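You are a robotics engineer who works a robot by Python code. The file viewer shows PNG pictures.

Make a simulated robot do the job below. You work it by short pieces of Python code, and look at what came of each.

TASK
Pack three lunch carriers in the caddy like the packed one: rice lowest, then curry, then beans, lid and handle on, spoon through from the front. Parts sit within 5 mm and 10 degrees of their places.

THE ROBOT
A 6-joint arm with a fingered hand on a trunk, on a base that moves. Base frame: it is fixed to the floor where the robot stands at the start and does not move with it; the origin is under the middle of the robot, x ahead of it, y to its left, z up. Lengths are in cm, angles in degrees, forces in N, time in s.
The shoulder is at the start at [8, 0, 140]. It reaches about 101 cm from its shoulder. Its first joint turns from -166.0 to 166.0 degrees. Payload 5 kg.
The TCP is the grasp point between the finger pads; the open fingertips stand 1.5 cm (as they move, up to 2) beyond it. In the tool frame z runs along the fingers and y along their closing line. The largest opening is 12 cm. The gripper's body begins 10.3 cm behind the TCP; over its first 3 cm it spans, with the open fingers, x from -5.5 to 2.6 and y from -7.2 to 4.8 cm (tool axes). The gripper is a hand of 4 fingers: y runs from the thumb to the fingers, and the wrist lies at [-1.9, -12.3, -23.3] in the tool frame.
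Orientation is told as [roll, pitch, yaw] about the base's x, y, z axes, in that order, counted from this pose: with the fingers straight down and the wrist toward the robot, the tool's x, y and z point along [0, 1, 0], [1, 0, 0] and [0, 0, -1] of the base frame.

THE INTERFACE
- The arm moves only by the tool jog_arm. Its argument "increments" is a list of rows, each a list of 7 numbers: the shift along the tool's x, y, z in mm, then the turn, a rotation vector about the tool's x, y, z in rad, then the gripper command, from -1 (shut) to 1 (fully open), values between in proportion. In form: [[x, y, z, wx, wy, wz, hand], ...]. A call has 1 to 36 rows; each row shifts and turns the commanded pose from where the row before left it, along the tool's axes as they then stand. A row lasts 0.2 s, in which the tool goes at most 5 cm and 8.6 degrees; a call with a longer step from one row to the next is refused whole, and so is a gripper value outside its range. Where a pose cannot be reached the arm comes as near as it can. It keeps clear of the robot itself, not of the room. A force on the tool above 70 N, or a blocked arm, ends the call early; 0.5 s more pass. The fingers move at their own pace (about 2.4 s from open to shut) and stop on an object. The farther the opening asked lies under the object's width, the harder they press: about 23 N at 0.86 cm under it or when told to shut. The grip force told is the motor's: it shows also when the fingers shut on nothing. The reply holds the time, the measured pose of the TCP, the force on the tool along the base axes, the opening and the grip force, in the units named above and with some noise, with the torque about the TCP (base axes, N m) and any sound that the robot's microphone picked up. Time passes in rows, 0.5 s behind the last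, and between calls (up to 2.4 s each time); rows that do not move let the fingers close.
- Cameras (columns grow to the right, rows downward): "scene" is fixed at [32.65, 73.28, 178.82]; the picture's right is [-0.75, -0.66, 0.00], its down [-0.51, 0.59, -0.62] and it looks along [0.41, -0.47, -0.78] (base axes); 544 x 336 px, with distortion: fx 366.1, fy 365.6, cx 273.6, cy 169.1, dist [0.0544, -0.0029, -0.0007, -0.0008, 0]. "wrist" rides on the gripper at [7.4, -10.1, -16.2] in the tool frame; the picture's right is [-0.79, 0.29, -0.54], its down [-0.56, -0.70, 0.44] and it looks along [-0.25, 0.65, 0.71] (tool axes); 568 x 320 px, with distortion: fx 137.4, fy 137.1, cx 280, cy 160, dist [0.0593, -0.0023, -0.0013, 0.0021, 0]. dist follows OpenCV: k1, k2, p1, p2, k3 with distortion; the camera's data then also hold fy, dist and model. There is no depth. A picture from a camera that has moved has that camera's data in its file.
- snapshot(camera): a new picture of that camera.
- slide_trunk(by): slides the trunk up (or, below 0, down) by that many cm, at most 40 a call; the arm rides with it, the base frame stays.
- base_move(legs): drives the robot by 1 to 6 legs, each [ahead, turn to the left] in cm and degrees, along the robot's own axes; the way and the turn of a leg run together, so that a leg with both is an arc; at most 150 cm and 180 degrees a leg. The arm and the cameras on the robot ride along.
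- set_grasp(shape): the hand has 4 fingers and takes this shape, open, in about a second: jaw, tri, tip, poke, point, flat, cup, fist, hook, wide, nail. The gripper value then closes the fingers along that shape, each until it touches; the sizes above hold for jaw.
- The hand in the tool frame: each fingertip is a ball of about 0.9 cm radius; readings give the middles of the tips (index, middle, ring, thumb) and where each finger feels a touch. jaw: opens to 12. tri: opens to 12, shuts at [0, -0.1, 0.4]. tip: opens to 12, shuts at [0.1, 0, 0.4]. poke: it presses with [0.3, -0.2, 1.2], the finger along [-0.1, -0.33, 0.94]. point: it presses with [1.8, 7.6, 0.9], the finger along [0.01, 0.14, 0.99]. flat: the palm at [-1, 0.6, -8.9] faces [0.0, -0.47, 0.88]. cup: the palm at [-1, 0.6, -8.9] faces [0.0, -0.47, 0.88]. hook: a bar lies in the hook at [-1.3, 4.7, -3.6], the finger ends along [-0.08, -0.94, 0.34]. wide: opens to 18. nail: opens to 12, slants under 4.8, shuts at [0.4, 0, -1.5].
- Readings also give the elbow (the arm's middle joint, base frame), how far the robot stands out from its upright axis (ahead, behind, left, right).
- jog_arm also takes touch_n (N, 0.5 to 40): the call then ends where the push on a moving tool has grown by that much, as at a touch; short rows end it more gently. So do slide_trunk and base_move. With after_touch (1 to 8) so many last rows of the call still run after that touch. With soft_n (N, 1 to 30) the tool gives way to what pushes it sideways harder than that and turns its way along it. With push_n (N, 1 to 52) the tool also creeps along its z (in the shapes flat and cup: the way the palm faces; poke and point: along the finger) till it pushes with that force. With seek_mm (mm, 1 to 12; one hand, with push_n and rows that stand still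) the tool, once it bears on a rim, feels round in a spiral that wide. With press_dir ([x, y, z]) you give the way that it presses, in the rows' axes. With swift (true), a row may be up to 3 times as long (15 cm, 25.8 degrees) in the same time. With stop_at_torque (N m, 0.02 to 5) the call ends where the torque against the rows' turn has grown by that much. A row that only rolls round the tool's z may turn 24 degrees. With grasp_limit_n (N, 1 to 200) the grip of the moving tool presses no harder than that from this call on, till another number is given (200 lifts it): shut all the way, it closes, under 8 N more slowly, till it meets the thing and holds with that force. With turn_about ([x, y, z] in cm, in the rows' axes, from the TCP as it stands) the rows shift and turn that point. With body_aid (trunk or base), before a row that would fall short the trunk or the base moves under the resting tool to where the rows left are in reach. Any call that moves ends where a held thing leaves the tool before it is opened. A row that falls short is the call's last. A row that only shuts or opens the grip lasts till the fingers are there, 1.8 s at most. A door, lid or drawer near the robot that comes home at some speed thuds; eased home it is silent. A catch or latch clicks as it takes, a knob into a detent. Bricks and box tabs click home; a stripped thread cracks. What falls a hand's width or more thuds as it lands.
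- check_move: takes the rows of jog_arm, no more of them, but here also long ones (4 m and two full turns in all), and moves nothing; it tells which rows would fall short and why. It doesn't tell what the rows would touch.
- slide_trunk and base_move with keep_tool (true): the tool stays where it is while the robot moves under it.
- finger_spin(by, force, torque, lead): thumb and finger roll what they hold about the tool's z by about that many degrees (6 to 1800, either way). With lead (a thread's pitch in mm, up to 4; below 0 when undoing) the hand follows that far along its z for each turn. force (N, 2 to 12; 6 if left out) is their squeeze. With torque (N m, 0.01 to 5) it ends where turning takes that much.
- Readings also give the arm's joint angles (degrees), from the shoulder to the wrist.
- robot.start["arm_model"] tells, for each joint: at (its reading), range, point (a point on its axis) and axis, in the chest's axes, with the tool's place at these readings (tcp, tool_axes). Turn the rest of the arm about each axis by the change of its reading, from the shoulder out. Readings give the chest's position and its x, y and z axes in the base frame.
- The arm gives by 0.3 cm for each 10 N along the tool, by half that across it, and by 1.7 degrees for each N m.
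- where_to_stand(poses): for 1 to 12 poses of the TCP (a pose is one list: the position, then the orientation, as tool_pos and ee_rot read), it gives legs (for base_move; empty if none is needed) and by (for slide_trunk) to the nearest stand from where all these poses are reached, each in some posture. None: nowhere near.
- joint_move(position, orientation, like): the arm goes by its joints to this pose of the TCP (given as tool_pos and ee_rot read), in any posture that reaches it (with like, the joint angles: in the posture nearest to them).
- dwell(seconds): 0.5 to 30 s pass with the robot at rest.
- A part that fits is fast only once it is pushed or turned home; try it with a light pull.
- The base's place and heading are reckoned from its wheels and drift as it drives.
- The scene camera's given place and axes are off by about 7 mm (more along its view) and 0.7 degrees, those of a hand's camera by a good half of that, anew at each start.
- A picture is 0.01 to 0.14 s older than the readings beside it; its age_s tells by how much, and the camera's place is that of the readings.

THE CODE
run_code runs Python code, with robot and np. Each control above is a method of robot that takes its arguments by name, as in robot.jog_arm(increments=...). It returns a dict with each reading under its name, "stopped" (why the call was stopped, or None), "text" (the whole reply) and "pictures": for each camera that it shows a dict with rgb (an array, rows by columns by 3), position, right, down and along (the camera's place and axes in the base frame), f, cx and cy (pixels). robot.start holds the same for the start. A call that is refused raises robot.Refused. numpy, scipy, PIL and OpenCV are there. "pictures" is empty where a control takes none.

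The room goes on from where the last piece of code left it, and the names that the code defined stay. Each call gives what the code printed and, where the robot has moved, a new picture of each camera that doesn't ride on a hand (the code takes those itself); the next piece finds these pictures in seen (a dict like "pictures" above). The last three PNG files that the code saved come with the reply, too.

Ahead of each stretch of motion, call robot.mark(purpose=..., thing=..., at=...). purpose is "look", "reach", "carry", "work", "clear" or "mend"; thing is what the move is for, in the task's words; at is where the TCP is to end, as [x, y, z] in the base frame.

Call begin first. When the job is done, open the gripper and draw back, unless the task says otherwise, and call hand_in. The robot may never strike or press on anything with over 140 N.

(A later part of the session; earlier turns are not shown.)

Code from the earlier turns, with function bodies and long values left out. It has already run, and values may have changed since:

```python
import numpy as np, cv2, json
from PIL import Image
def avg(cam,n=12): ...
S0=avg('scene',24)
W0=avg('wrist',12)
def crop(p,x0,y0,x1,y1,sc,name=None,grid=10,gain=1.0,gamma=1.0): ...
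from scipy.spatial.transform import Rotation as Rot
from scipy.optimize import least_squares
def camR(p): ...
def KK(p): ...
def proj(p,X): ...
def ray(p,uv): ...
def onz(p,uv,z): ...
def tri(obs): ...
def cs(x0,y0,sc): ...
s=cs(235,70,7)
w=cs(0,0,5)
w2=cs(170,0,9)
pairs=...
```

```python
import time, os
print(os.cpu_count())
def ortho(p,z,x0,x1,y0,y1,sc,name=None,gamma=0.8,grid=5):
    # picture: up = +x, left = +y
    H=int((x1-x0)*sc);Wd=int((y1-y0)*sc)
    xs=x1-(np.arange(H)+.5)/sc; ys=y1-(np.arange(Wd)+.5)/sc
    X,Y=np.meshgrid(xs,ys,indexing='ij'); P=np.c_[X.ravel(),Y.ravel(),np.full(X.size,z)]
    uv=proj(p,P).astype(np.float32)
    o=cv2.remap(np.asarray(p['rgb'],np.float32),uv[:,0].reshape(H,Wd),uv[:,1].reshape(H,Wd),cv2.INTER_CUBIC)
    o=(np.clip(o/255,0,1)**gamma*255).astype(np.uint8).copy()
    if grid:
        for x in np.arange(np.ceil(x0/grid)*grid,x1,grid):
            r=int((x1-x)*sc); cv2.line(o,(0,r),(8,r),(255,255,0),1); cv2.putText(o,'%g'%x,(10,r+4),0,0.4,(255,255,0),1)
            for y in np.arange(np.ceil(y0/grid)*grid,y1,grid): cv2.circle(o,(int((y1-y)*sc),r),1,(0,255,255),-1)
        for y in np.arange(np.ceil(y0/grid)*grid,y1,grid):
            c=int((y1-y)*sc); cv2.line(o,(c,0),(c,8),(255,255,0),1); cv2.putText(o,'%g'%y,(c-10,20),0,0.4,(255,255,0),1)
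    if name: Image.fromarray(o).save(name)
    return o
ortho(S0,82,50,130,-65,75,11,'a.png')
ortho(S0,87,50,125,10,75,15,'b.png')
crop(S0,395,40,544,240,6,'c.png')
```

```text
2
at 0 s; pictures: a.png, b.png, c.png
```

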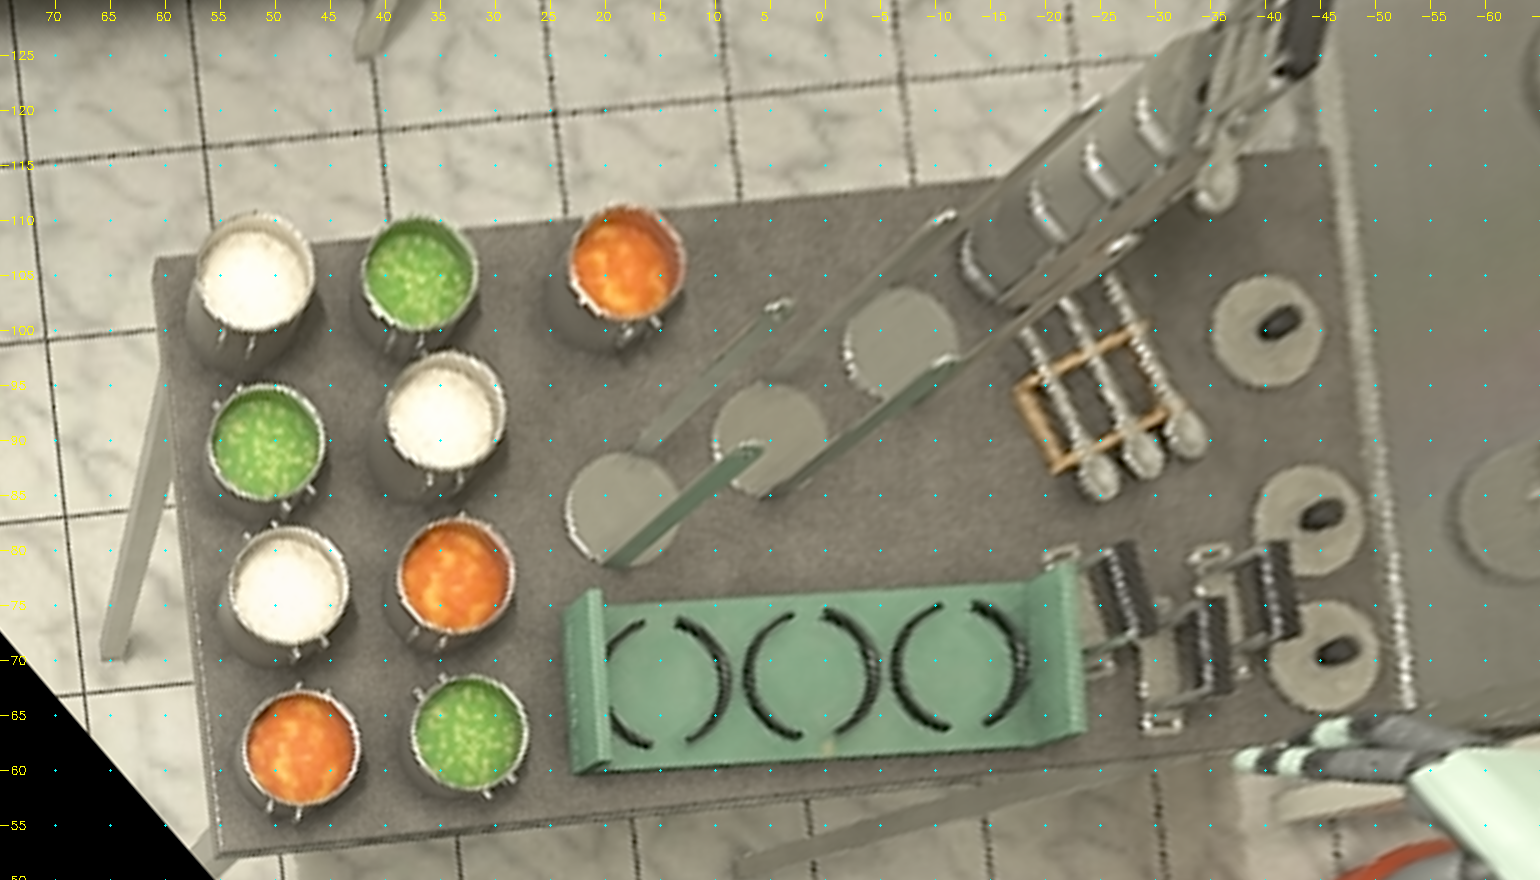

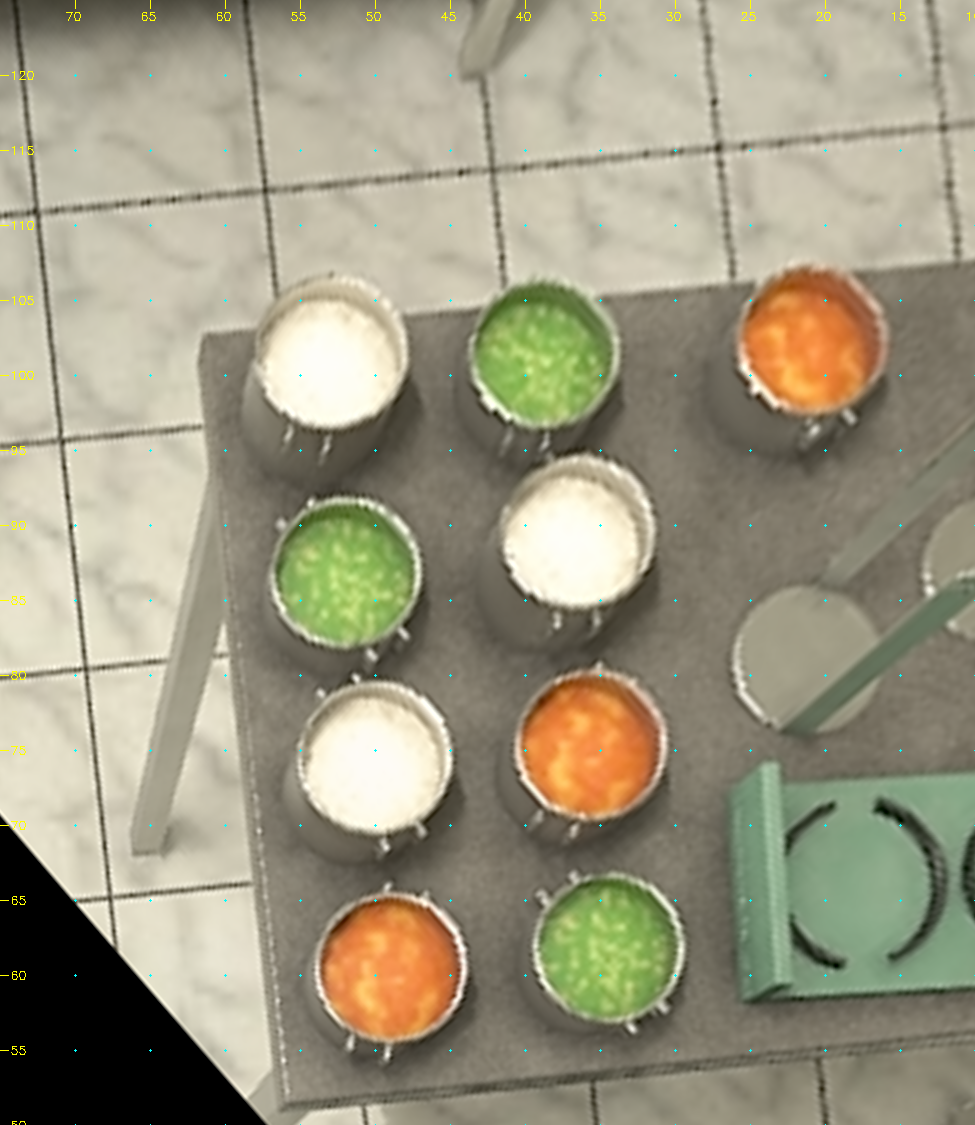

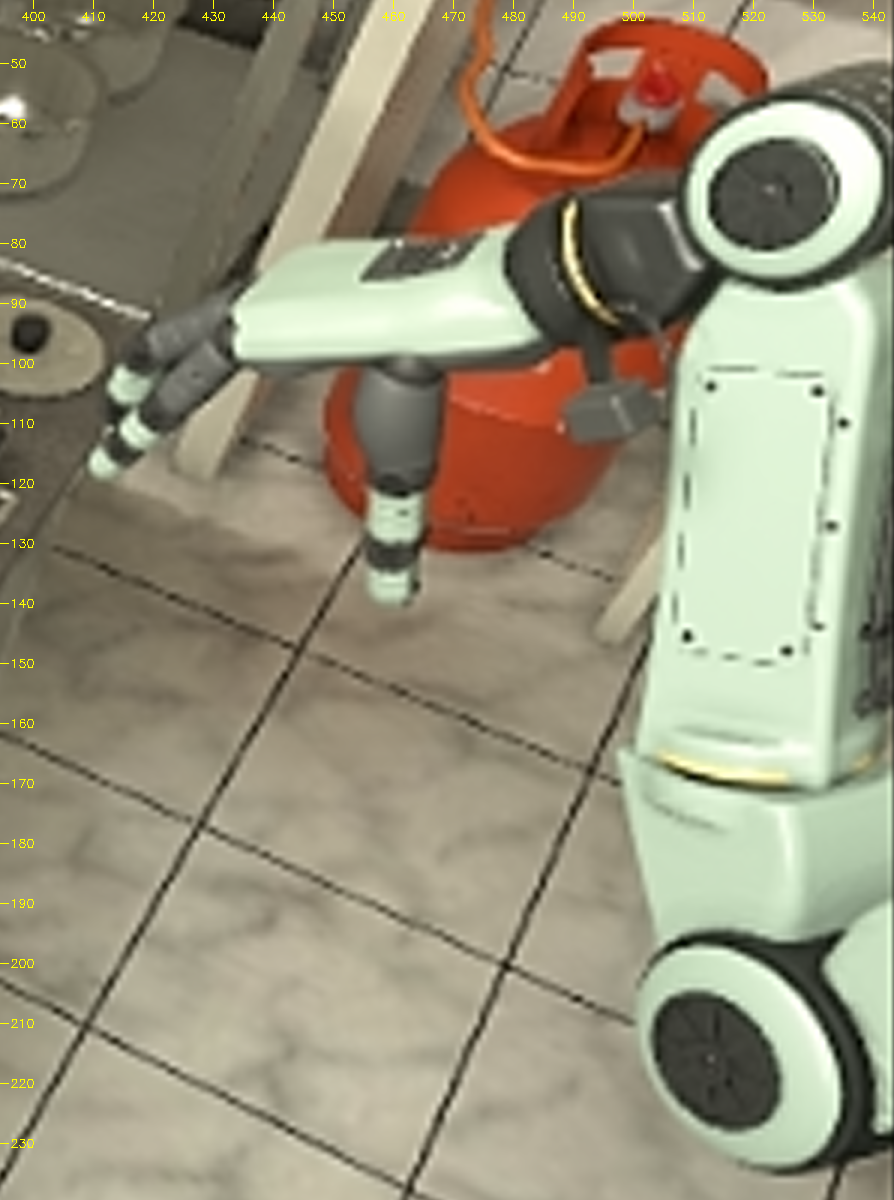

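```python
AM=robot.start['arm_model']
Q0=np.array(AM['at']); PT=np.array(AM['point']); AX=np.array(AM['axis']); RNG=np.array(AM['range'])
TCP0=np.array(AM['tcp']); TA0=np.array(AM['tool_axes']).T
u,s_,vt=np.linalg.svd(TA0); TA0=u@vt
R0=np.array([[0,1,0],[1,0,0],[0,0,-1.]]).T
def Rof(rpy): return Rot.from_euler('xyz',rpy,degrees=True).as_matrix()@R0
def rpyof(R): return Rot.from_matrix(R@R0.T).as_euler('xyz',degrees=True)
print(rpyof(TA0))
JI=[0,1,3,4,5,6]
def rod(a,t):
    K=np.array([[0,-a[2],a[1]],[a[2],0,-a[0]],[-a[1],a[0],0]]); return np.eye(3)+np.sin(t)*K+(1-np.cos(t))*K@K
AXn=[a/np.linalg.norm(a) if np.linalg.norm(a)>0 else a for a in AX]
def fk(q):
    R=np.eye(3);t=np.zeros(3);pts={};axs={}
    for j in JI:
        pts[j]=R@PT[j]+t; axs[j]=R@AXn[j]
        Rj=rod(AXn[j],np.radians(q[j]-Q0[j])); t=t+R@(PT[j]-Rj@PT[j]); R=R@Rj
    return R@TCP0+t,R@TA0,pts,axs
def ik(p,R,q0,it=60,lim=True):
    q=np.array(q0,float)
    for i in range(it):
        x,Rx,pts,axs=fk(q); e=np.r_[p-x,20*Rot.from_matrix(R@Rx.T).as_rotvec()]
        if np.linalg.norm(e)<0.01: break
        J=np.array([np.r_[np.cross(axs[j],x-pts[j]),20*axs[j]] for j in JI]).T
        dq=np.linalg.solve(J.T@J+0.5*np.eye(6),J.T@e); m=np.abs(dq).max()
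        if m>0.4: dq*=0.4/m
        q[JI]+=np.degrees(dq)
        if lim: q=np.clip(q,RNG[:,0],RNG[:,1])
    return q,np.linalg.norm(e)
pots0=[(61,49,-6),(62,34,33),(74,50,20),(75,36,-20),(87,52,32),(89,36,-3),(100,53,-18),(101,39,-13),(102,21,20)]
P=[[x,y,86,0,0,90+a] for x,y,a in pots0]
C=[[68,14,87,0,0,92],[70,-12,110,0,0,92],[70,-12,87,0,0,92]]
print(robot.where_to_stand(poses=P+C)['text'])
print(robot.where_to_stand(poses=P[:6]+C)['text'])
Rr=[[99,-40,84,0,0,0],[83,-44,84,0,0,0],[71,-45,84,0,0,0],[74,-24,87,0,0,105],[69,-31,87,0,0,92],[75,-36,87,0,0,100],[88,-27,84,0,0,115],[48,14,101,0,0,92],[50,-12,101,0,0,92],[68,14,110,0,0,92]]
print(robot.where_to_stand(poses=Rr)['text'])
```

```text
[-0.04 -0.17 -0.04]
legs: None
by: None
legs: None
by: None
legs: None
by: None
at 0 s; pictures: scene
```

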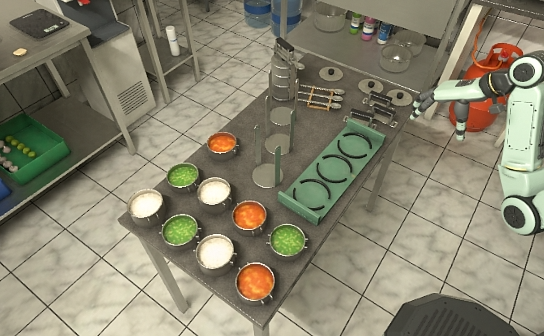

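```python
WR=TA0.T@(PT[5]-TCP0); HA=TA0.T@AXn[6]
L1=np.linalg.norm(PT[3]-PT[1]); L2=np.linalg.norm(PT[5]-PT[3]); print(WR,HA,L1,L2)
def quick(S,p,R):
    Wp=np.array(p)+R@WR; d=Wp-S; r=np.hypot(d[0],d[1]); D=np.linalg.norm(d)
    if D>L1+L2-0.05 or D<22.5: return None
    el=np.degrees(np.arccos((D*D-L1*L1-L2*L2)/(2*L1*L2)))
    a=np.arctan2(r,-d[2])-np.arccos((L1*L1+D*D-L2*L2)/(2*L1*D))
    h=d[:2]/r; E=S+L1*np.r_[h*np.sin(a),-np.cos(a)]
    f=(Wp-E)/L2; w=np.degrees(np.arccos(f@(R@HA)))
    return dict(el=el,sh=np.degrees(a),w=w,E=E,D=D)
print(quick(np.array([8,0,140.]),[49.2,-15.7,105.4],Rof([0,0,0])))
def ok(S,po,m=3):
    o=quick(np.array(S,float),po[:3],Rof(po[3:]))
    return o is not None and o['el']>12 and o['el']<147-m and o['w']<115-m and o['sh']>-20 and o['E'][2]>105
def showmap(poses,zs=(125,130,135,140,145,150,156),xs=range(56,6,-4),ys=range(50,-42,-4)):
    print('    '+' '.join('%3d'%y for y in ys))
    for x in xs:
        print('%3d '%x+' '.join('%3d'%sum(any(ok([x,y,z],po) for z in zs) for po in poses) for y in ys))
print(len(P+C)); showmap(P+C)
print(len(Rr)); showmap(Rr)
for po in [C[0],P[0],P[6],P[8],Rr[7]]: print(po,robot.where_to_stand(poses=[po])['text'])
```

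```text
[ -1.95 -12.3  -23.3 ] [0.  0.6 0.8] 40.902271330575275 34.207353010719785
{'el': np.float64(124.09642501312644), 'sh': np.float64(19.02655606550647), 'w': np.float64(109.30873178909238), 'E': array([ 19.38,  -6.95, 101.33]), 'D': np.float64(35.6992692942645)}
12
     50  46  42  38  34  30  26  22  18  14  10   6   2  -2  -6 -10 -14 -18 -22 -26 -30 -34 -38
 56   8   7   8   7   8   7   7   8   8   8   9   9   9  10  10  10  10  10   8   9   8   7   7
 52   7   7   7   8   9   8   9   9  11  10  10   9  10  10  11  11  11   9   9  10   8   8   6
 48   7   8   8   7   9  10  10  11  11  11  11  11  11  11  11  11   9   9   9   8   8   7   5
 44   8   8   8  10  10  10  11  11  11  11  11  11  11  11  11   9   9   9   8   6   7   6   5
 40   8   8   8   9  10  11  11  11  11  11  11  11  11  11   9   9   9   7   6   6   6   5   5
 36   8   8   9   9   9  10  10  11  11  11  11  11  10   8   8   7   7   7   6   5   6   5   5
 32   9   9   9   9  10  10  10  10  10  10  10   9   8   7   7   7   7   6   5   5   6   5   3
 28   8   8   8   9   9  10  10  10   9   8   7   7   7   7   7   7   6   5   5   6   5   5   3
 24   7   7   7   7   7   7   7   7   7   7   7   7   7   7   7   5   5   5   5   6   5   3   3
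 20   5   5   6   6   6   6   7   8   7   7   7   7   6   6   5   5   5   5   6   5   3   3   3
 16   4   5   5   5   5   5   5   6   7   7   6   6   5   5   5   5   6   6   5   3   3   3   3
 12   4   5   5   5   5   5   5   5   6   7   6   6   6   6   6   6   6   4   3   3   3   3   3
  8   4   4   4   5   5   5   4   4   4   4   6   6   6   6   6   6   3   3   3   3   3   3   2
10
     50  46  42  38  34  30  26  22  18  14  10   6   2  -2  -6 -10 -14 -18 -22 -26 -30 -34 -38
 56   0   0   0   0   0   0   1   4   5   6   6   6   5   5   4   5   6   7   8   9   8   7   6
 52   0   0   0   0   0   0   0   3   4   6   6   7   6   6   6   6   7   8   9   9   8   8   8
 48   0   0   0   0   0   0   0   3   5   5   7   7   7   8   8   8   9   9   9   9   9   8   8
 44   0   0   0   0   0   0   0   1   2   4   5   7   7   8   8   8   9   9   9   9   9   9   9
 40   0   0   1   0   0   0   0   1   3   4   5   5   6   7   8   9   9   9   9   9   9  10  10
 36   0   0   0   0   0   0   0   0   1   4   4   5   6   7   9   9   9   9   9   9  10  10  10
 32   0   0   0   0   0   0   0   0   1   3   3   4   7   8   8   9   9  10  10  10  10  10  10
 28   0   0   0   1   0   0   0   0   1   1   3   5   5   7   8   9   9  10  10  10  10  10  10
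 24   0   0   0   0   0   0   0   0   0   1   1   4   6   7   8   8   8   9   9  10  10  10  10
 20   1   0   0   0   1   0   0   0   0   1   1   2   6   6   6   7   8   9   9   9   9   9   9
 16   1   1   0   0   0   1   0   0   0   0   3   3   4   6   6   6   7   8   8   9   9   9   9
 12   0   0   1   1   1   1   1   1   1   1   2   3   3   4   6   6   7   7   8   8   8   8   8
  8   1   0   0   1   1   2   2   2   1   2   2   2   3   3   3   6   6   7   7   7   7   8   8
[68, 14, 87, 0, 0, 92] legs: [[7.5, 0.0]]
by: -10.0
[61, 49, 86, 0, 0, 84] legs: [[0.0, 45.0], [10.61, 0.0], [0.0, -45.0]]
by: -10.0
[100, 53, 86, 0, 0, 72] legs: [[0.0, 31.0], [43.73, 0.0], [0.0, -31.0]]
by: -10.0
[102, 21, 86, 0, 0, 110] legs: [[52.5, 0.0]]
by: 0.0
[48, 14, 101, 0, 0, 92] legs: []
by: 10.0
at 0 s; pictures: scene
```

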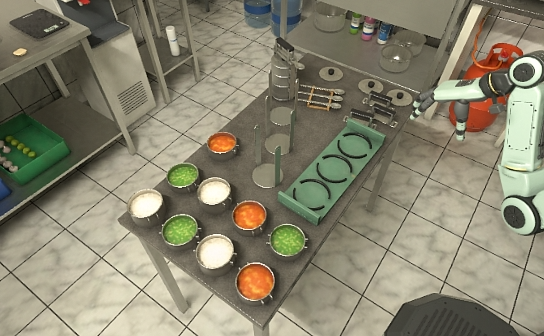

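```python
def lettermap(poses,names,zs=(120,125,130,135,140,145,150,156),xs=range(48,18,-3),ys=range(24,-40,-4),m=2):
    n=len(names)
    print('    '+' '.join(('%'+str(n)+'d')%y for y in ys))
    for x in xs:
        print('%3d '%x+' '.join(''.join(nm if any(ok([x,y,z],po,m) for z in zs) else '.' for po,nm in zip(poses,names)) for y in ys))
lettermap([[69.5,14,108.5,0,0,92],[70.3,1,108.5,0,0,92],[71,-12.5,108.5,0,0,92]],'LMR')
lettermap(P,'cbrcbrRBC',ys=range(16,-32,-4))
lettermap([[84,18,98,0,0,-12],[91,4,98,0,0,0],[99,-8,98,0,0,10],[68,14,101,0,0,2],[69,1,101,0,0,2],[70,-12,101,0,0,2]],'123lmr')
lettermap(Rr,'lllhhhsSSH',ys=range(-4,-48,-4))
```

```text
24  20  16  12   8   4   0  -4  -8 -12 -16 -20 -24 -28 -32 -36
 48 ... ... ... ... ... ... L.. L.. L.. LM. LM. LM. LM. LMR LMR LMR
 45 ... ... ... ... ... ... L.. L.. L.. L.. LM. LM. LM. LMR LMR LMR
 42 ... ... ... ... ... ... L.. L.. L.. L.. LM. LM. LM. LMR LMR LMR
 39 ... ... ... ... ... ... L.. L.. L.. L.. LM. LM. LM. LMR LMR LMR
 36 ... ... ... ... ... ... L.. L.. L.. LM. LM. LM. LM. LMR LMR LMR
 33 ... ... ... ... ... ... L.. L.. L.. LM. LM. LM. LMR LMR LMR LMR
 30 ... ... ... ... ... ... L.. L.. L.. LM. LM. LM. LMR LMR LMR LMR
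 27 ... ... ... ... ... L.. L.. L.. LM. LM. LM. LM. LMR LMR LMR LMR
 24 ..R ... ... ... ... L.. L.. L.. LM. LM. LM. LMR LMR LMR LMR LMR
 21 ..R ..R ... ... L.. L.. L.. LM. LM. LM. LMR LMR LMR LMR LMR LMR
           16        12         8         4         0        -4        -8       -12       -16       -20       -24       -28
 48 cbrcbrRBC cbrcbrRBC cbrcbrRBC cbrcbrRBC cbrcbrRBC cbrcbrRBC cbrcbrRBC cbrcbrRBC cbrc.r.BC cbrc.r.BC cbrc.r.BC cb.c.r..C
 45 cbrcbrRBC cbrcbrRBC cbrcbrRBC cbrcbrRBC cbrcbrRBC cbrcbrRBC cbrcbrRBC cbrc.r.BC cbrc.r.BC cbrc.r.BC cbrc.r..C cb.c.r..C
 42 cbrcbrRBC cbrcbrRBC cbrcbrRBC cbrcbrRBC cbrcbrRBC cbrcbrRBC cbrcbr.BC cbrc.r.BC cbrc.r.BC cbrc.r..C cbrc.r... cb.c.r...
 39 cbrcbrRBC cbrcbrRBC cbrcbrRBC cbrcbrRBC cbrcbrRBC cbrcbr.BC cbrc.r.BC cbrc.r.BC cbrc.r..C cbrc.r... cb.c.r... cb.c.r...
 36 cbrcbrRBC cbrcbrRBC cbrcbrRBC cbrcbrRBC cbrcbr.BC cbrc.r.BC cbrc.r.B. cbrc.r... cbrc.r... cbrc.r... cb.c.r... cb.c.....
 33 cbrcbrRB. cbrcbrRB. cbrcbrRB. cbrcbr.B. cbrc.r.B. cbrc.r.B. cbrc.r... cbrc.r... cbrc.r... cb.c.r... cb.c..... cb.c.....
 30 cbrcbrRB. cbrcbrRB. cbrcbr.B. cbrc.r.B. cbrc.r... cbrc.r... cbrc.r... cbrc.r... cb.c.r... cb.c..... cb.c..... cb.c.....
 27 cbrcbr.B. cbrc.r... cbrc.r... cbrc.r... cbrc.r... cbrc.r... cbrc.r... cbrc.r... cb.c..... cb.c..... cb.c..... cb.c.....
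 24 cbrc.r... cbrc.r... cbrc.r... cbrc.r... cbrc.r... cbrc.r... cbrc.r... cb.c..... cb.c..... cb.c..... cb.c..... .b.c.....
 21 cbrc.r... cbrc.r... cbrc.r... cbrc.r... cbrc.r... cbrc..... cb.c..... cb.c..... cb.c..... cb.c..... cb.c..... .b.c.....
        24     20     16     12      8      4      0     -4     -8    -12    -16    -20    -24    -28    -32    -36
 48 123.mr 123.mr 123.mr 123.mr 123..r 123..r 123..r 123l.. 123l.. 123l.. 123lm. 123lm. 123lm. 123lmr 123lmr 123lmr
 45 123lmr 123.mr 123.mr 123.mr 123..r 123..r 123l.r 123l.r 123l.. 123lm. 123lm. 123lm. 123lmr 123lmr 123lmr 123lmr
 42 123lmr 123lmr 123.mr 123.mr 123.mr 123lmr 123l.r 123l.r 123lmr 123lmr 123lmr 123lmr 123lmr 123lmr 123lmr 123lmr
 39 123lmr 123lmr 123lmr 123lmr 123lmr 123lmr 123lmr 123lmr 123lmr 123lmr 123lmr 123lmr 123lmr 123lmr 123lmr 123lmr
 36 123lmr 123lmr 123lmr 123lmr 123lmr 123lmr 123lmr 123lmr 123lmr 123lmr 123lmr 123lmr 123lmr 123lmr 123lmr 123lmr
 33 123lmr 123lmr 123lmr 123lmr 123lmr 123lmr 123lmr 123lmr 123lmr 123lmr 123lmr 123lmr 123lmr 123lmr 123lmr 123lmr
 30 123lmr 123lmr 123lmr 123lmr 123lmr 123lmr 123lmr 123lmr 123lmr 123lmr 123lmr 123lmr 123lmr 123lmr 123lmr 123lmr
 27 123lmr 123lmr 123lmr 123lmr 123lmr 123lmr 123lmr 123lmr 123lmr 123lmr 123lmr 123lmr 123lmr 123lmr 123lmr 123lmr
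 24 123lmr 123lmr 123lmr 123lmr 123lmr 123lmr 123lmr 123lmr 123lmr 123lmr 123lmr 123lmr 123lmr 123lmr 123lmr 123lmr
 21 12.lmr 123lmr 123lmr 123lmr 123lmr 123lmr 123lmr 123lmr 123lmr 123lmr 123lmr 123lmr 123lmr 123lmr 123lmr 123lmr
            -4         -8        -12        -16        -20        -24        -28        -32        -36        -40        -44
 48 lllhhhs..H lllhhhs..H lllhhhs..H lllhhhsS.H lllhhhsS.H lllhhhsS.H lllhhhsS.H ll.hhhsS.H ll.hhhsS.H ll.hhhsSSH ll.hhhsSSH
 45 lllhhhs..H lllhhhs..H lllhhhs..H lllhhhsS.H lllhhhsS.H lllhhhsS.H lllhhhsS.H lllhhhsS.H ll.hhhsS.H ll.hhhsSSH ll.hhhsSSH
 42 lllhhhs..H lllhhhs..H lllhhhsS.H lllhhhsS.H lllhhhsS.H lllhhhsS.H lllhhhsS.H lllhhhsS.H lllhhhsSSH ll.hhhsSSH ll.hhhsSSH
 39 lllhhhs..H lllhhhs..H lllhhhsS.H lllhhhsS.H lllhhhsS.H lllhhhsS.H lllhhhsS.H lllhhhsSSH lllhhhsSSH lllhhhsSSH lllhhhsSSH
 36 lllhhhsS.H lllhhhsS.H lllhhhsS.H lllhhhsS.H lllhhhsS.H lllhhhsS.H lllhhhsSSH lllhhhsSSH lllhhhsSSH lllhhhsSSH lllhhhsSSH
 33 lllhhhsS.H lllhhhsS.H lllhhhsS.H lllhhhsS.H lllhhhsSSH lllhhhsSSH lllhhhsSSH lllhhhsSSH lllhhhsSSH lllhhhsSSH lllhhhsSSH
 30 lllhhh.S.H lllhhh.S.H lllhhhsS.H lllhhhsS.H lllhhhsSSH lllhhhsSSH lllhhhsSSH lllhhhsSSH lllhhhsSSH lllhhhsSSH lllhhhsSSH
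 27 lllhhh.S.H lllhhh.S.H lllhhhsS.H lllhhh.S.H lllhhhsSSH lllhhhsSSH lllhhhsSSH lllhhhsSSH lllhhhsSSH lllhhhsSSH lllhhhsSSH
 24 lllhhh.S.H lllhhh.S.H lllhhh.S.H lllhhh.S.H lllhhhsSSH lllhhhsSSH lllhhhsSSH lllhhhsSSH lllhhhsSSH lllhhhsSSH lllhhhsSSH
 21 .llhh..S.H .llhhh.S.H lllhhh.S.H lllhhh.SSH lllhhh.SSH lllhhh.SSH lllhhh.SSH lllhhh.SSH lllhhh.SSH lllhhh.SSH lllhhh.SSH
at 0 s; pictures: none, as the robot has not moved
```

```python
ortho(S0,0,-30,270,-200,110,4,'a.png',grid=20)
ortho(W0,0,-60,160,-160,110,4,'b.png',grid=20)
crop(W0,200,100,400,280,7,'c.png')
```

```text
at 0 s; pictures: a.png, b.png, c.png
```

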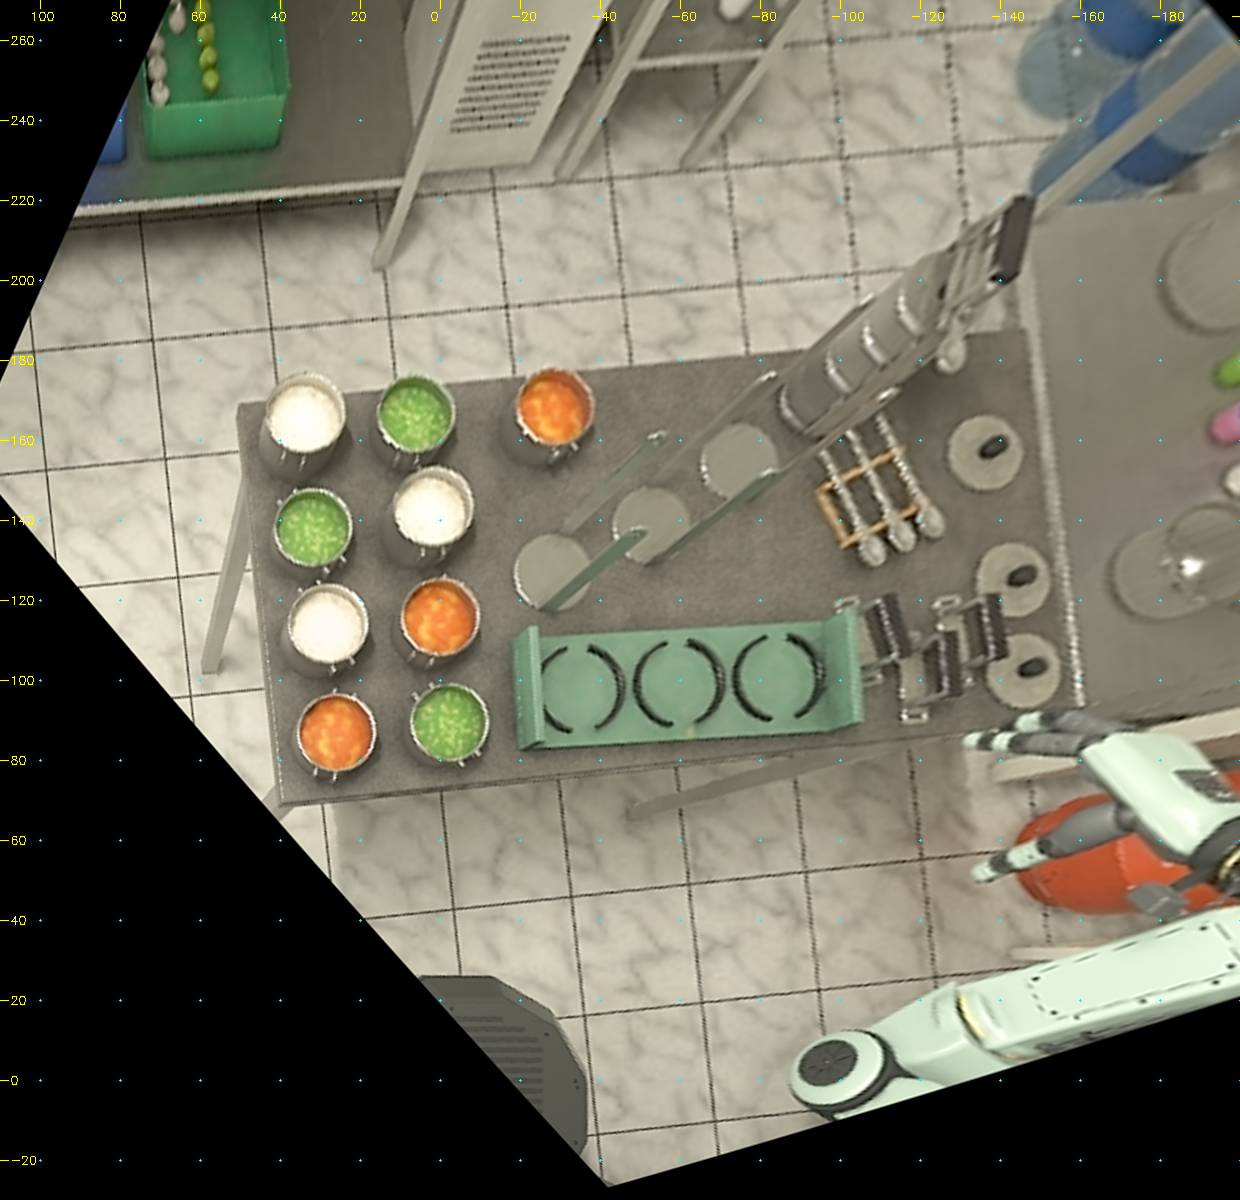

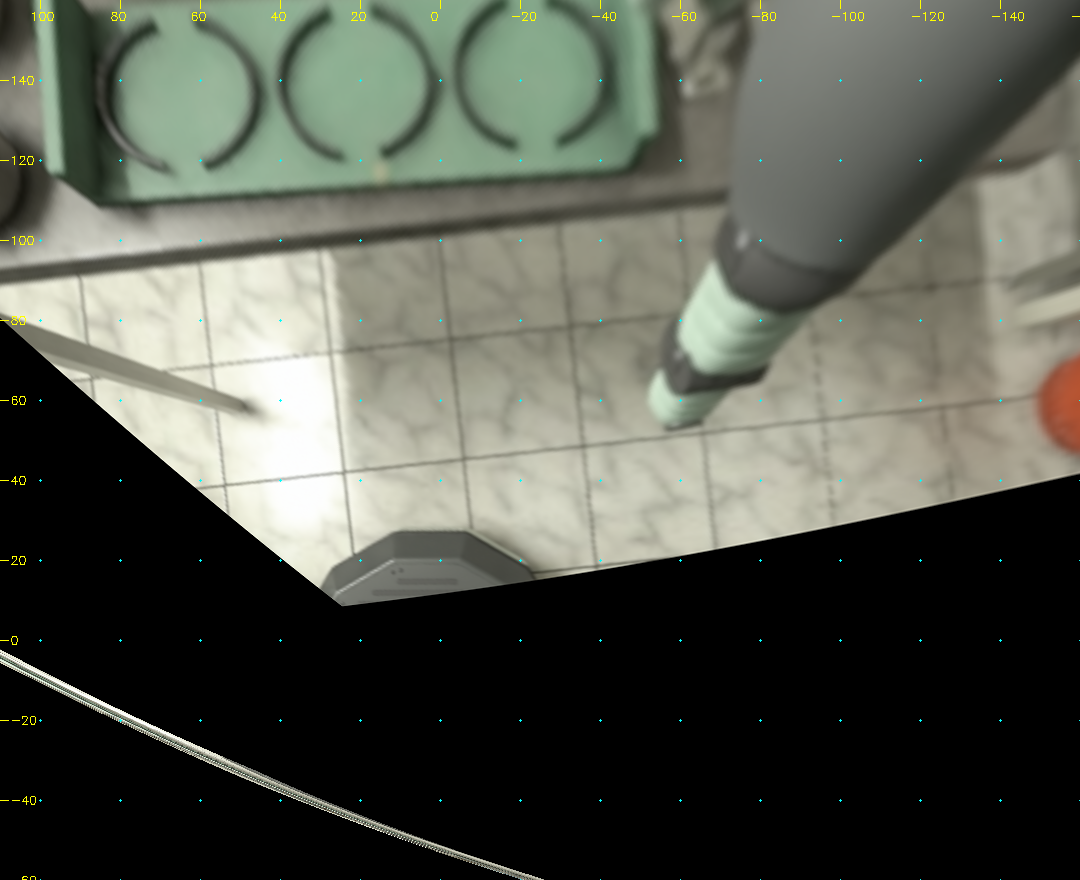

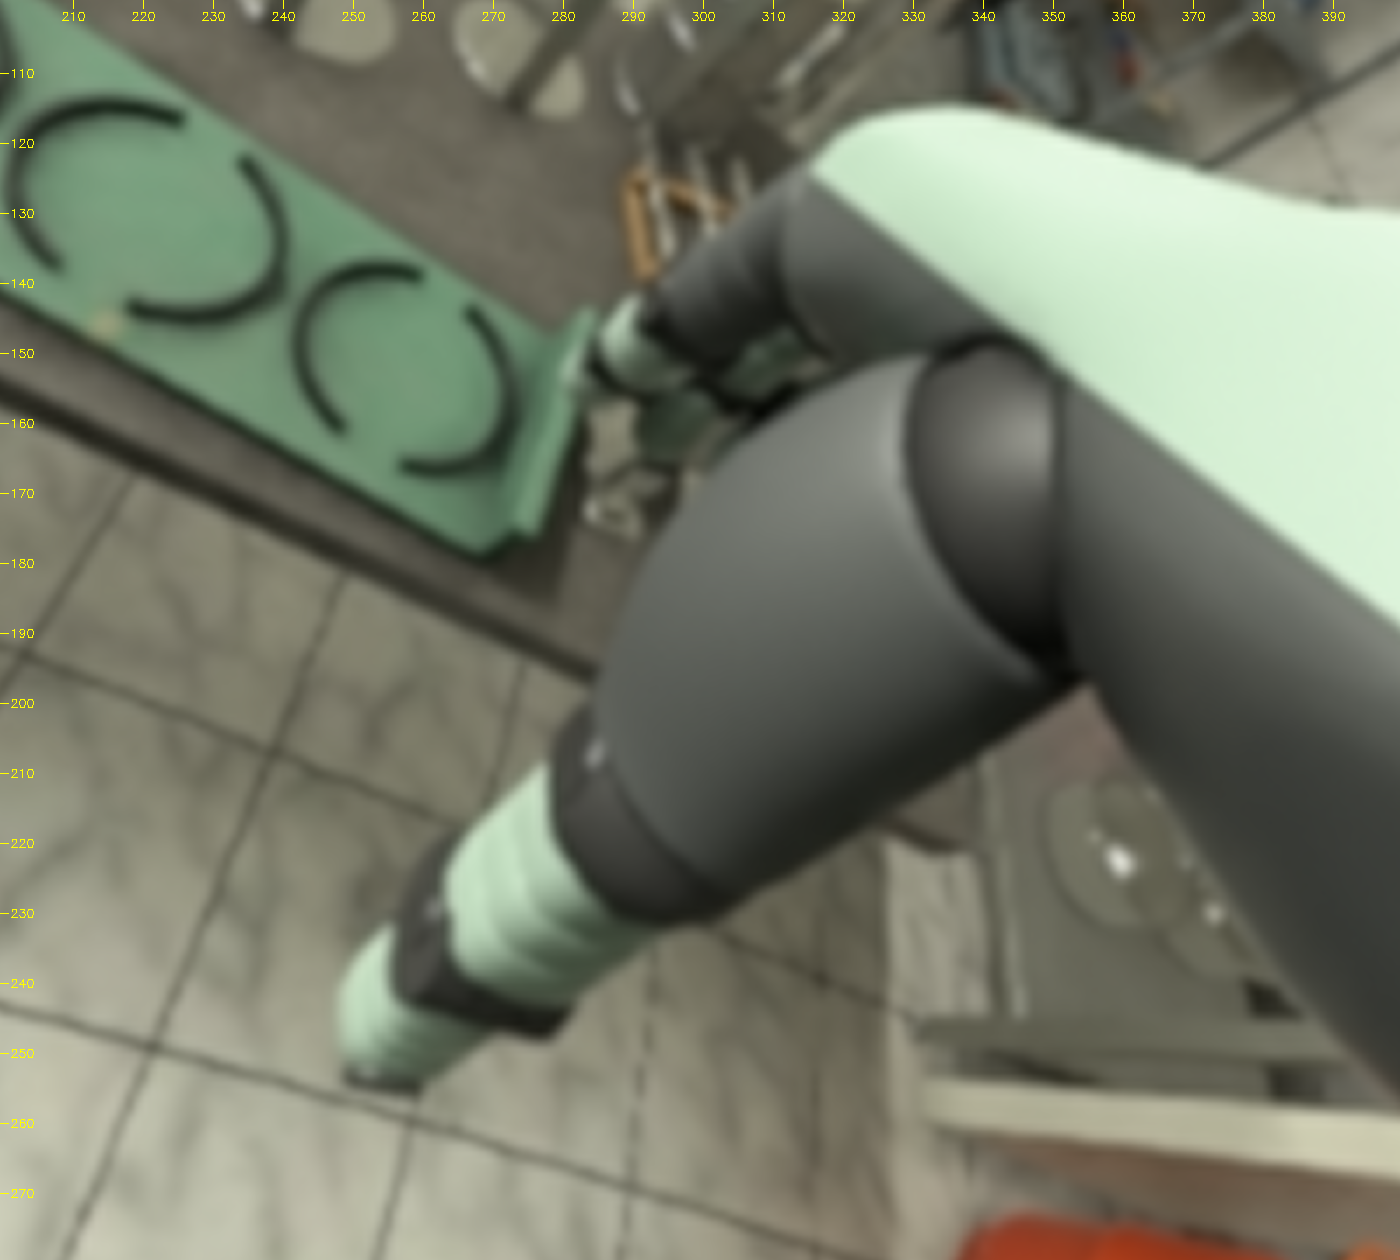

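```python
from scipy.ndimage import map_coordinates, gaussian_filter
ps=[robot.snapshot(camera='wrist')['pictures']['wrist'] for i in range(5)]
for p in ps: print(p['position'],np.round(p['along'],4).tolist())
def avg(cam,n=12):
    ps=[robot.snapshot(camera=cam)['pictures'][cam] for i in range(n)]
    q=dict(ps[-1]); q['rgb']=np.mean([p['rgb'].astype(np.float32) for p in ps],0); q['cam']=cam
    for k in('position','right','down','along'): q[k]=np.mean([p[k] for p in ps],0)
    return q
S0['cam']='scene'; W0=avg('wrist',30)
def corr(p,d):
    q=dict(p); R=camR(p); q['position']=p['position']+R.T@np.asarray(d[:3]); R2=Rot.from_rotvec(np.radians(d[3:6])).as_matrix()@R
    q['right'],q['down'],q['along']=R2; return q
def gray(p): return np.asarray(p['rgb'],np.float32).mean(2)
def samp(g,uv): return map_coordinates(g,[uv[...,1],uv[...,0]],order=3,mode='nearest')
def gridpt(G,i,j):
    a=np.radians(G[2]); u=np.array([np.cos(a),np.sin(a)]); v=np.array([-u[1],u[0]])
    i=np.asarray(i,float)+0*np.asarray(j); j=np.asarray(j,float)+0*i
    xy=G[:2]+G[3]*(i[:,None]*u+j[:,None]*v); return np.c_[xy,np.zeros(len(xy))]
def tilepts(p,G,rng=4,polys=None):
    g=gaussian_filter(gray(p),0.5); out=[]; H,Wd=g.shape
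    mask=np.zeros((H,Wd),np.uint8)
    for po in polys: cv2.fillPoly(mask,[np.array(po,np.int32)],1)
    t=np.arange(-rng-3,rng+3.01,0.1)
    for fam in(0,1):
        for k in range(-7,9):
            s=np.arange(-7,9,0.1); s=s[np.abs(s-np.round(s))>0.15]
            A=gridpt(G,k+0*s,s) if fam==0 else gridpt(G,s,k+0*s)
            B=gridpt(G,k+0*s,s+0.01) if fam==0 else gridpt(G,s+0.01,k+0*s)
            c=(A-p['position'])@camR(p).T; okk=(c[:,2]>0.35*np.linalg.norm(c,axis=1))
            a=proj(p,A);b=proj(p,B)
            for n in np.where(okk&(a[:,0]>5)&(a[:,0]<Wd-5)&(a[:,1]>5)&(a[:,1]<H-5))[0]:
                if not mask[int(a[n,1]),int(a[n,0])]: continue
                tg=(b[n]-a[n]);tg/=np.linalg.norm(tg); nr=np.array([-tg[1],tg[0]])
                pr=np.mean([map_coordinates(g,(a[n]+o*tg+t[:,None]*nr)[:,::-1].T,order=1,mode='nearest') for o in(-1.5,-.5,.5,1.5)],0)
                r=np.minimum(pr[:-50],pr[50:])-pr[25:-25]; r2=(pr[:-50]+pr[50:])/2-pr[25:-25]
                r2=np.convolve(r2,np.ones(9)/9,'same'); m=np.argmax(r2)
                if r[m]>12 and 5<m<len(r)-6: out.append((fam,k,*(a[n]+t[25+m]*nr)))
    return np.array(out)
polyS=[[(0,200),(150,140),(215,110),(255,70),(235,20),(200,90),(140,160),(0,225)],[(0,235),(140,160),(200,95),(265,50),(262,90),(112,215),(175,315),(250,336),(0,336)],[(290,336),(405,125),(440,115),(450,145),(495,150),(500,240),(544,245),(544,300),(430,285),(380,336)]]
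polyW=[[(0,115),(100,190),(60,120),(180,160),(280,205),(240,240),(250,262),(320,262),(320,320),(170,320),(150,265),(100,255),(0,290)]]
GS=np.array([43,-3.8,5.2,30.]); GW=np.array([45.5,-6,5.2,30.])
TS=tilepts(S0,GS,4,polyS); TW=tilepts(W0,GW,4,polyW); print(len(TS),len(TW))
def show(p,pts,name,sc=3):
    o=crop(p,0,0,p['rgb'].shape[1],p['rgb'].shape[0],sc,grid=0)
    for x,y in pts: cv2.circle(o,(int((x+.5)*sc),int((y+.5)*sc)),2,(255,0,0),-1)
    Image.fromarray(o).save(name)
show(S0,TS[:,2:],'a.png'); show(W0,TW[:,2:],'b.png')
```

```text
[ 39.03  -8.21 121.56] [0.655, -0.2525, -0.7122]
[ 39.03  -8.21 121.56] [0.655, -0.2525, -0.7122]
[ 39.03  -8.21 121.56] [0.655, -0.2525, -0.7122]
[ 39.03  -8.21 121.56] [0.655, -0.2525, -0.7122]
[ 39.03  -8.21 121.56] [0.655, -0.2525, -0.7122]
228 138
at 0 s; pictures: a.png, b.png
```

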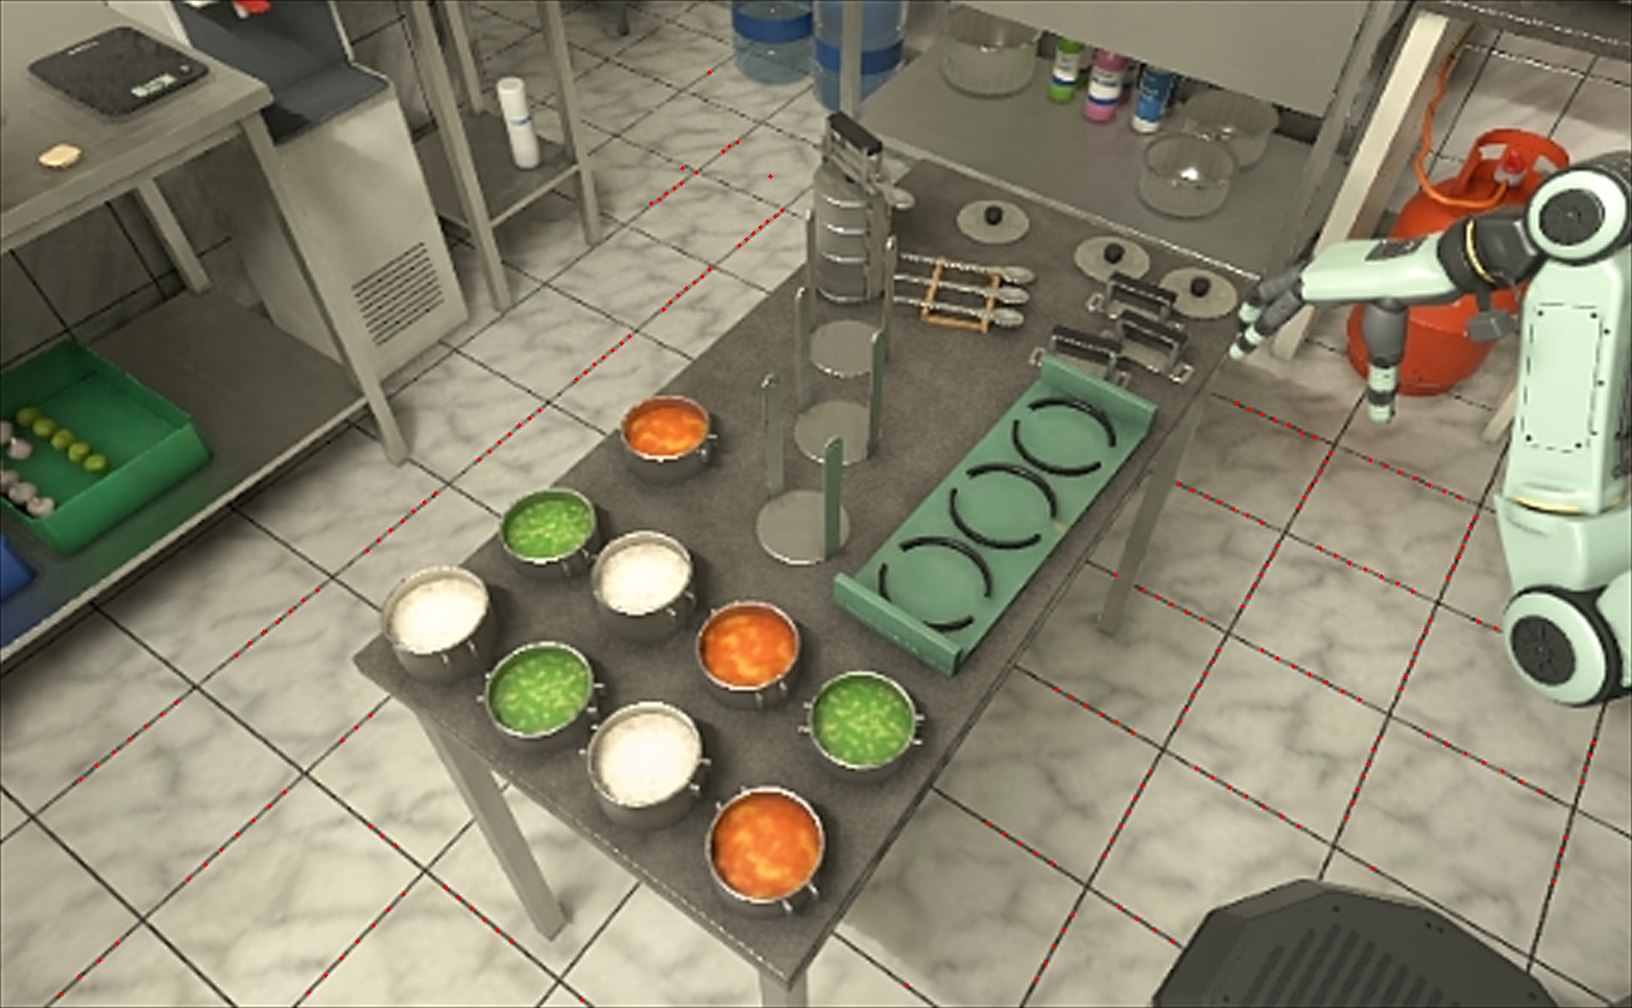

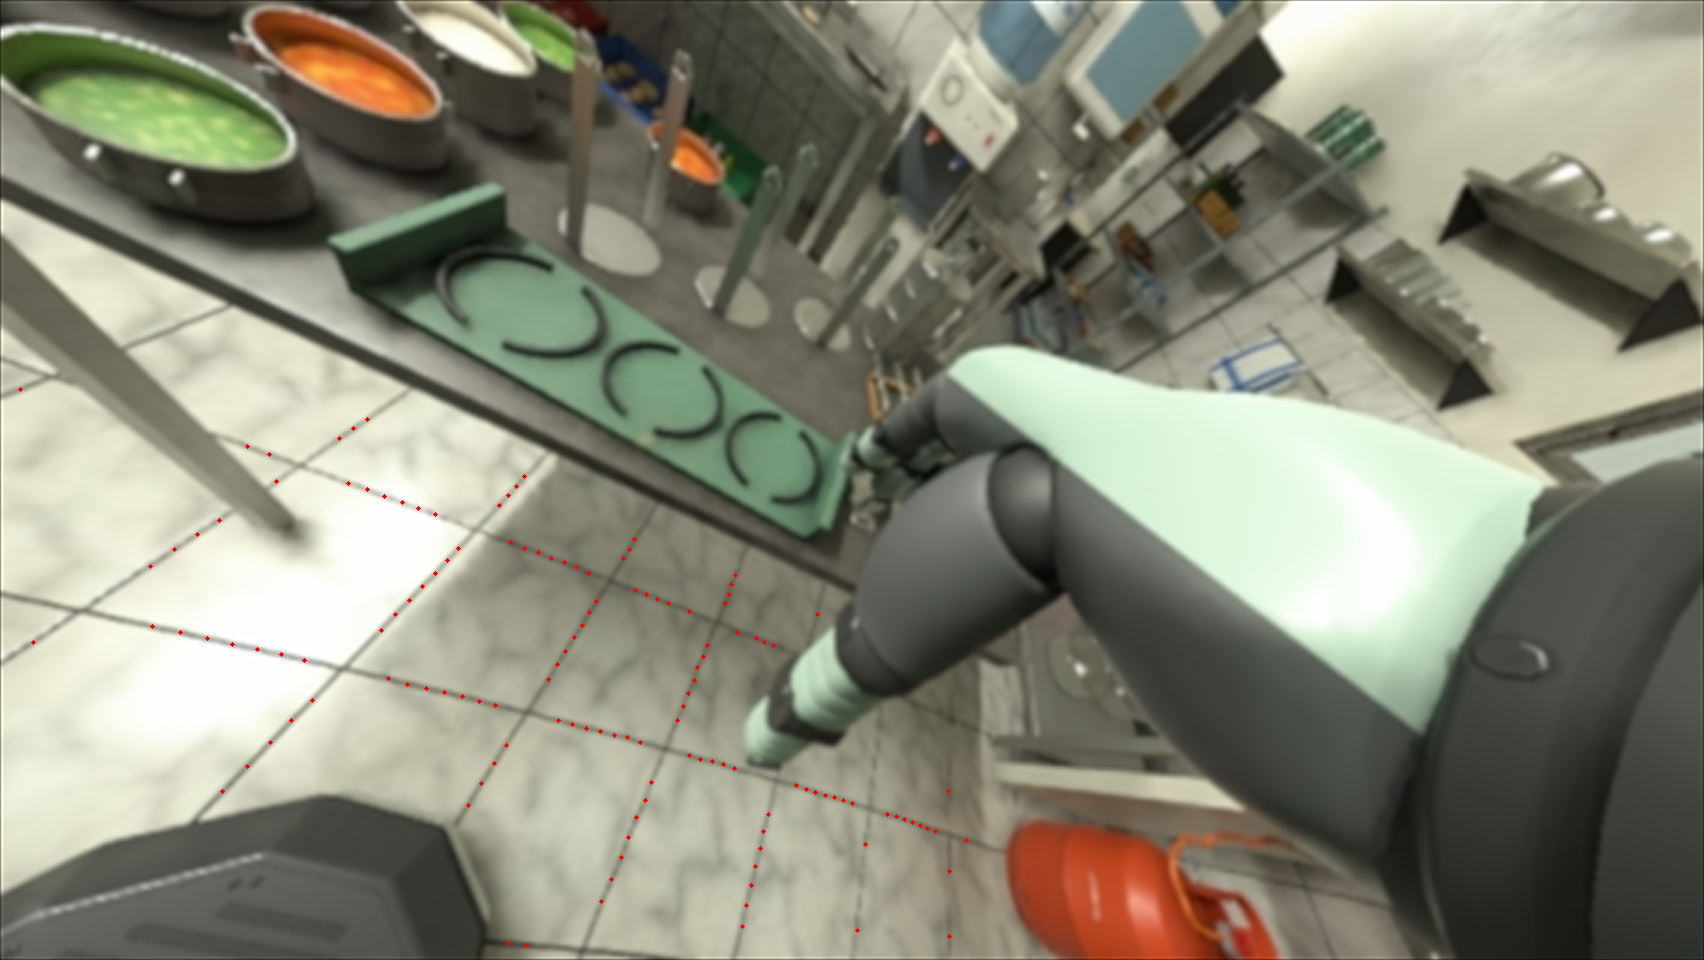

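```python
def tileres(p,G,T):
    X=onz(p,T[:,2:4],0)[:,:2]-G[:2]; a=np.radians(G[2]); u=np.array([np.cos(a),np.sin(a)]); v=np.array([-u[1],u[0]])
    def val(X): return np.where(T[:,0]==0,X@u,X@v)-T[:,1]*G[3]
    e=val(X); ex=val(onz(p,T[:,2:4]+[1,0],0)[:,:2]-G[:2])-e; ey=val(onz(p,T[:,2:4]+[0,1],0)[:,:2]-G[:2])-e
    return e/np.hypot(ex,ey)
pp={k:v for k,v in pairs.items() if k not in('a1','w2')}
st=robot.start; Rt=TA0; tp=np.array([49.21,-15.76,105.38])
tips=np.array(st['fingertips'])@Rt.T+tp
c=cs(395,40,6)
tipS={0:c(104,466),3:c(391,587)}
def f(x,verbose=False):
    S=corr(S0,x[:6]);Wc=corr(W0,x[6:12]);G=x[12:16]
    r=[x[:3]/[0.5,0.5,0.9],x[3:6]/0.5,x[6:9]/0.3,x[9:12]/0.4,tileres(S,G,TS)/0.4,tileres(Wc,G,TW)/0.4]
    for k,(a,b) in pp.items():
        X,_=tri([(S,a),(Wc,b)]); r+=[(proj(S,X)[0]-a)/0.5,(proj(Wc,X)[0]-b)/0.5]
        if verbose: print(k,X,_)
    for i,uv in tipS.items():
        r.append((proj(S,tips[i])[0]-uv)/0.7)
        if verbose: print('tip',i,proj(S,tips[i])[0]-uv)
    if verbose: print(np.std(r[4])*.4,np.std(r[5])*.4)
    return np.concatenate(r)
x=np.r_[np.zeros(12),GW]
for it in range(2):
    x=least_squares(f,x,loss='soft_l1').x
    TS=tilepts(corr(S0,x[:6]),x[12:],2,polyS); TW=tilepts(corr(W0,x[6:12]),x[12:],2,polyW)
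x=least_squares(f,x,loss='soft_l1').x
print(x,len(TS),len(TW)); f(x,True)
dS=x[:6].copy(); dW=x[6:12].copy(); G=x[12:].copy()
print(proj(corr(W0,dW),tips))
```

```text
[-0.39 -0.51 -0.21 -0.82  0.03  0.35  0.6   0.05  0.04  0.09  0.23  0.12 44.83 -6.3   6.37 30.14] 314 135
a1b [74.54 15.95 84.13] [array([0.1, 0.1]), array([ 0.1, -0.1])]
a1c [74.71 12.79 84.11] [array([-0.1, -0.2]), array([-0.2,  0.1])]
a1d [63.65 11.97 84.17] [array([0.2, 0.4]), array([ 0.5, -0.3])]
a1e [63.47 15.05 83.79] [array([-0.2, -0.3]), array([-0.4,  0.2])]
a2a [75.37  2.38 84.16] [array([0. , 0.1]), array([ 0.1, -0. ])]
a2b [75.9  -0.82 83.8 ] [array([-0.1, -0.4]), array([-0.4,  0.2])]
a2c [64.61 -1.74 84.13] [array([0.1, 0.3]), array([ 0.3, -0.2])]
a2d [64.43  1.45 83.87] [array([-0.1, -0.3]), array([-0.3,  0.2])]
a3a [ 76.33 -11.14  84.25] [array([0., 0.]), array([ 0., -0.])]
a3b [ 76.66 -14.47  83.78] [array([-0. , -0.3]), array([-0.2,  0.1])]
a3c [ 65.53 -15.28  84.14] [array([0.1, 0.3]), array([ 0.3, -0.2])]
a3d [ 65.29 -12.11  83.87] [array([-0.1, -0.3]), array([-0.3,  0.2])]
spot [63.54 -1.41 83.36] [array([0.2, 0.3]), array([ 0.4, -0.3])]
d1 [85.44 17.01 82.53] [array([0., 0.]), array([ 0., -0.])]
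d2 [92.07  3.35 82.52] [array([0. , 0.1]), array([ 0.1, -0. ])]
d3 [101.07  -8.85  82.67] [array([-0. , -0.2]), array([-0.1,  0.1])]
t1n [ 80.13  18.05 101.95] [array([-0. , -0.2]), array([-0.2,  0.1])]
t1f [ 90.6   15.86 101.97] [array([-0. , -0.1]), array([-0.1,  0.1])]
t2n [ 86.69   3.54 101.93] [array([-0. ,  0.3]), array([ 0.3, -0.1])]
t2f [ 97.41   3.63 101.94] [array([-0.,  0.]), array([ 0., -0.])]
t3n [ 95.92 -10.02 101.69] [array([-0.1,  0.4]), array([ 0.4, -0.2])]
w1 [75.77 22.06 87.7 ] [array([0.1, 0.2]), array([ 0.2, -0.1])]
tip 0 [ 0.65 -0.36]
tip 3 [-0.58 -0.39]
0.13273874214414913 0.1672569493189191
[[283.72 155.25]
 [293.25 162.29]
 [303.52 167.58]
 [257.36 241.23]]
at 0 s; pictures: none, as the robot has not moved
```

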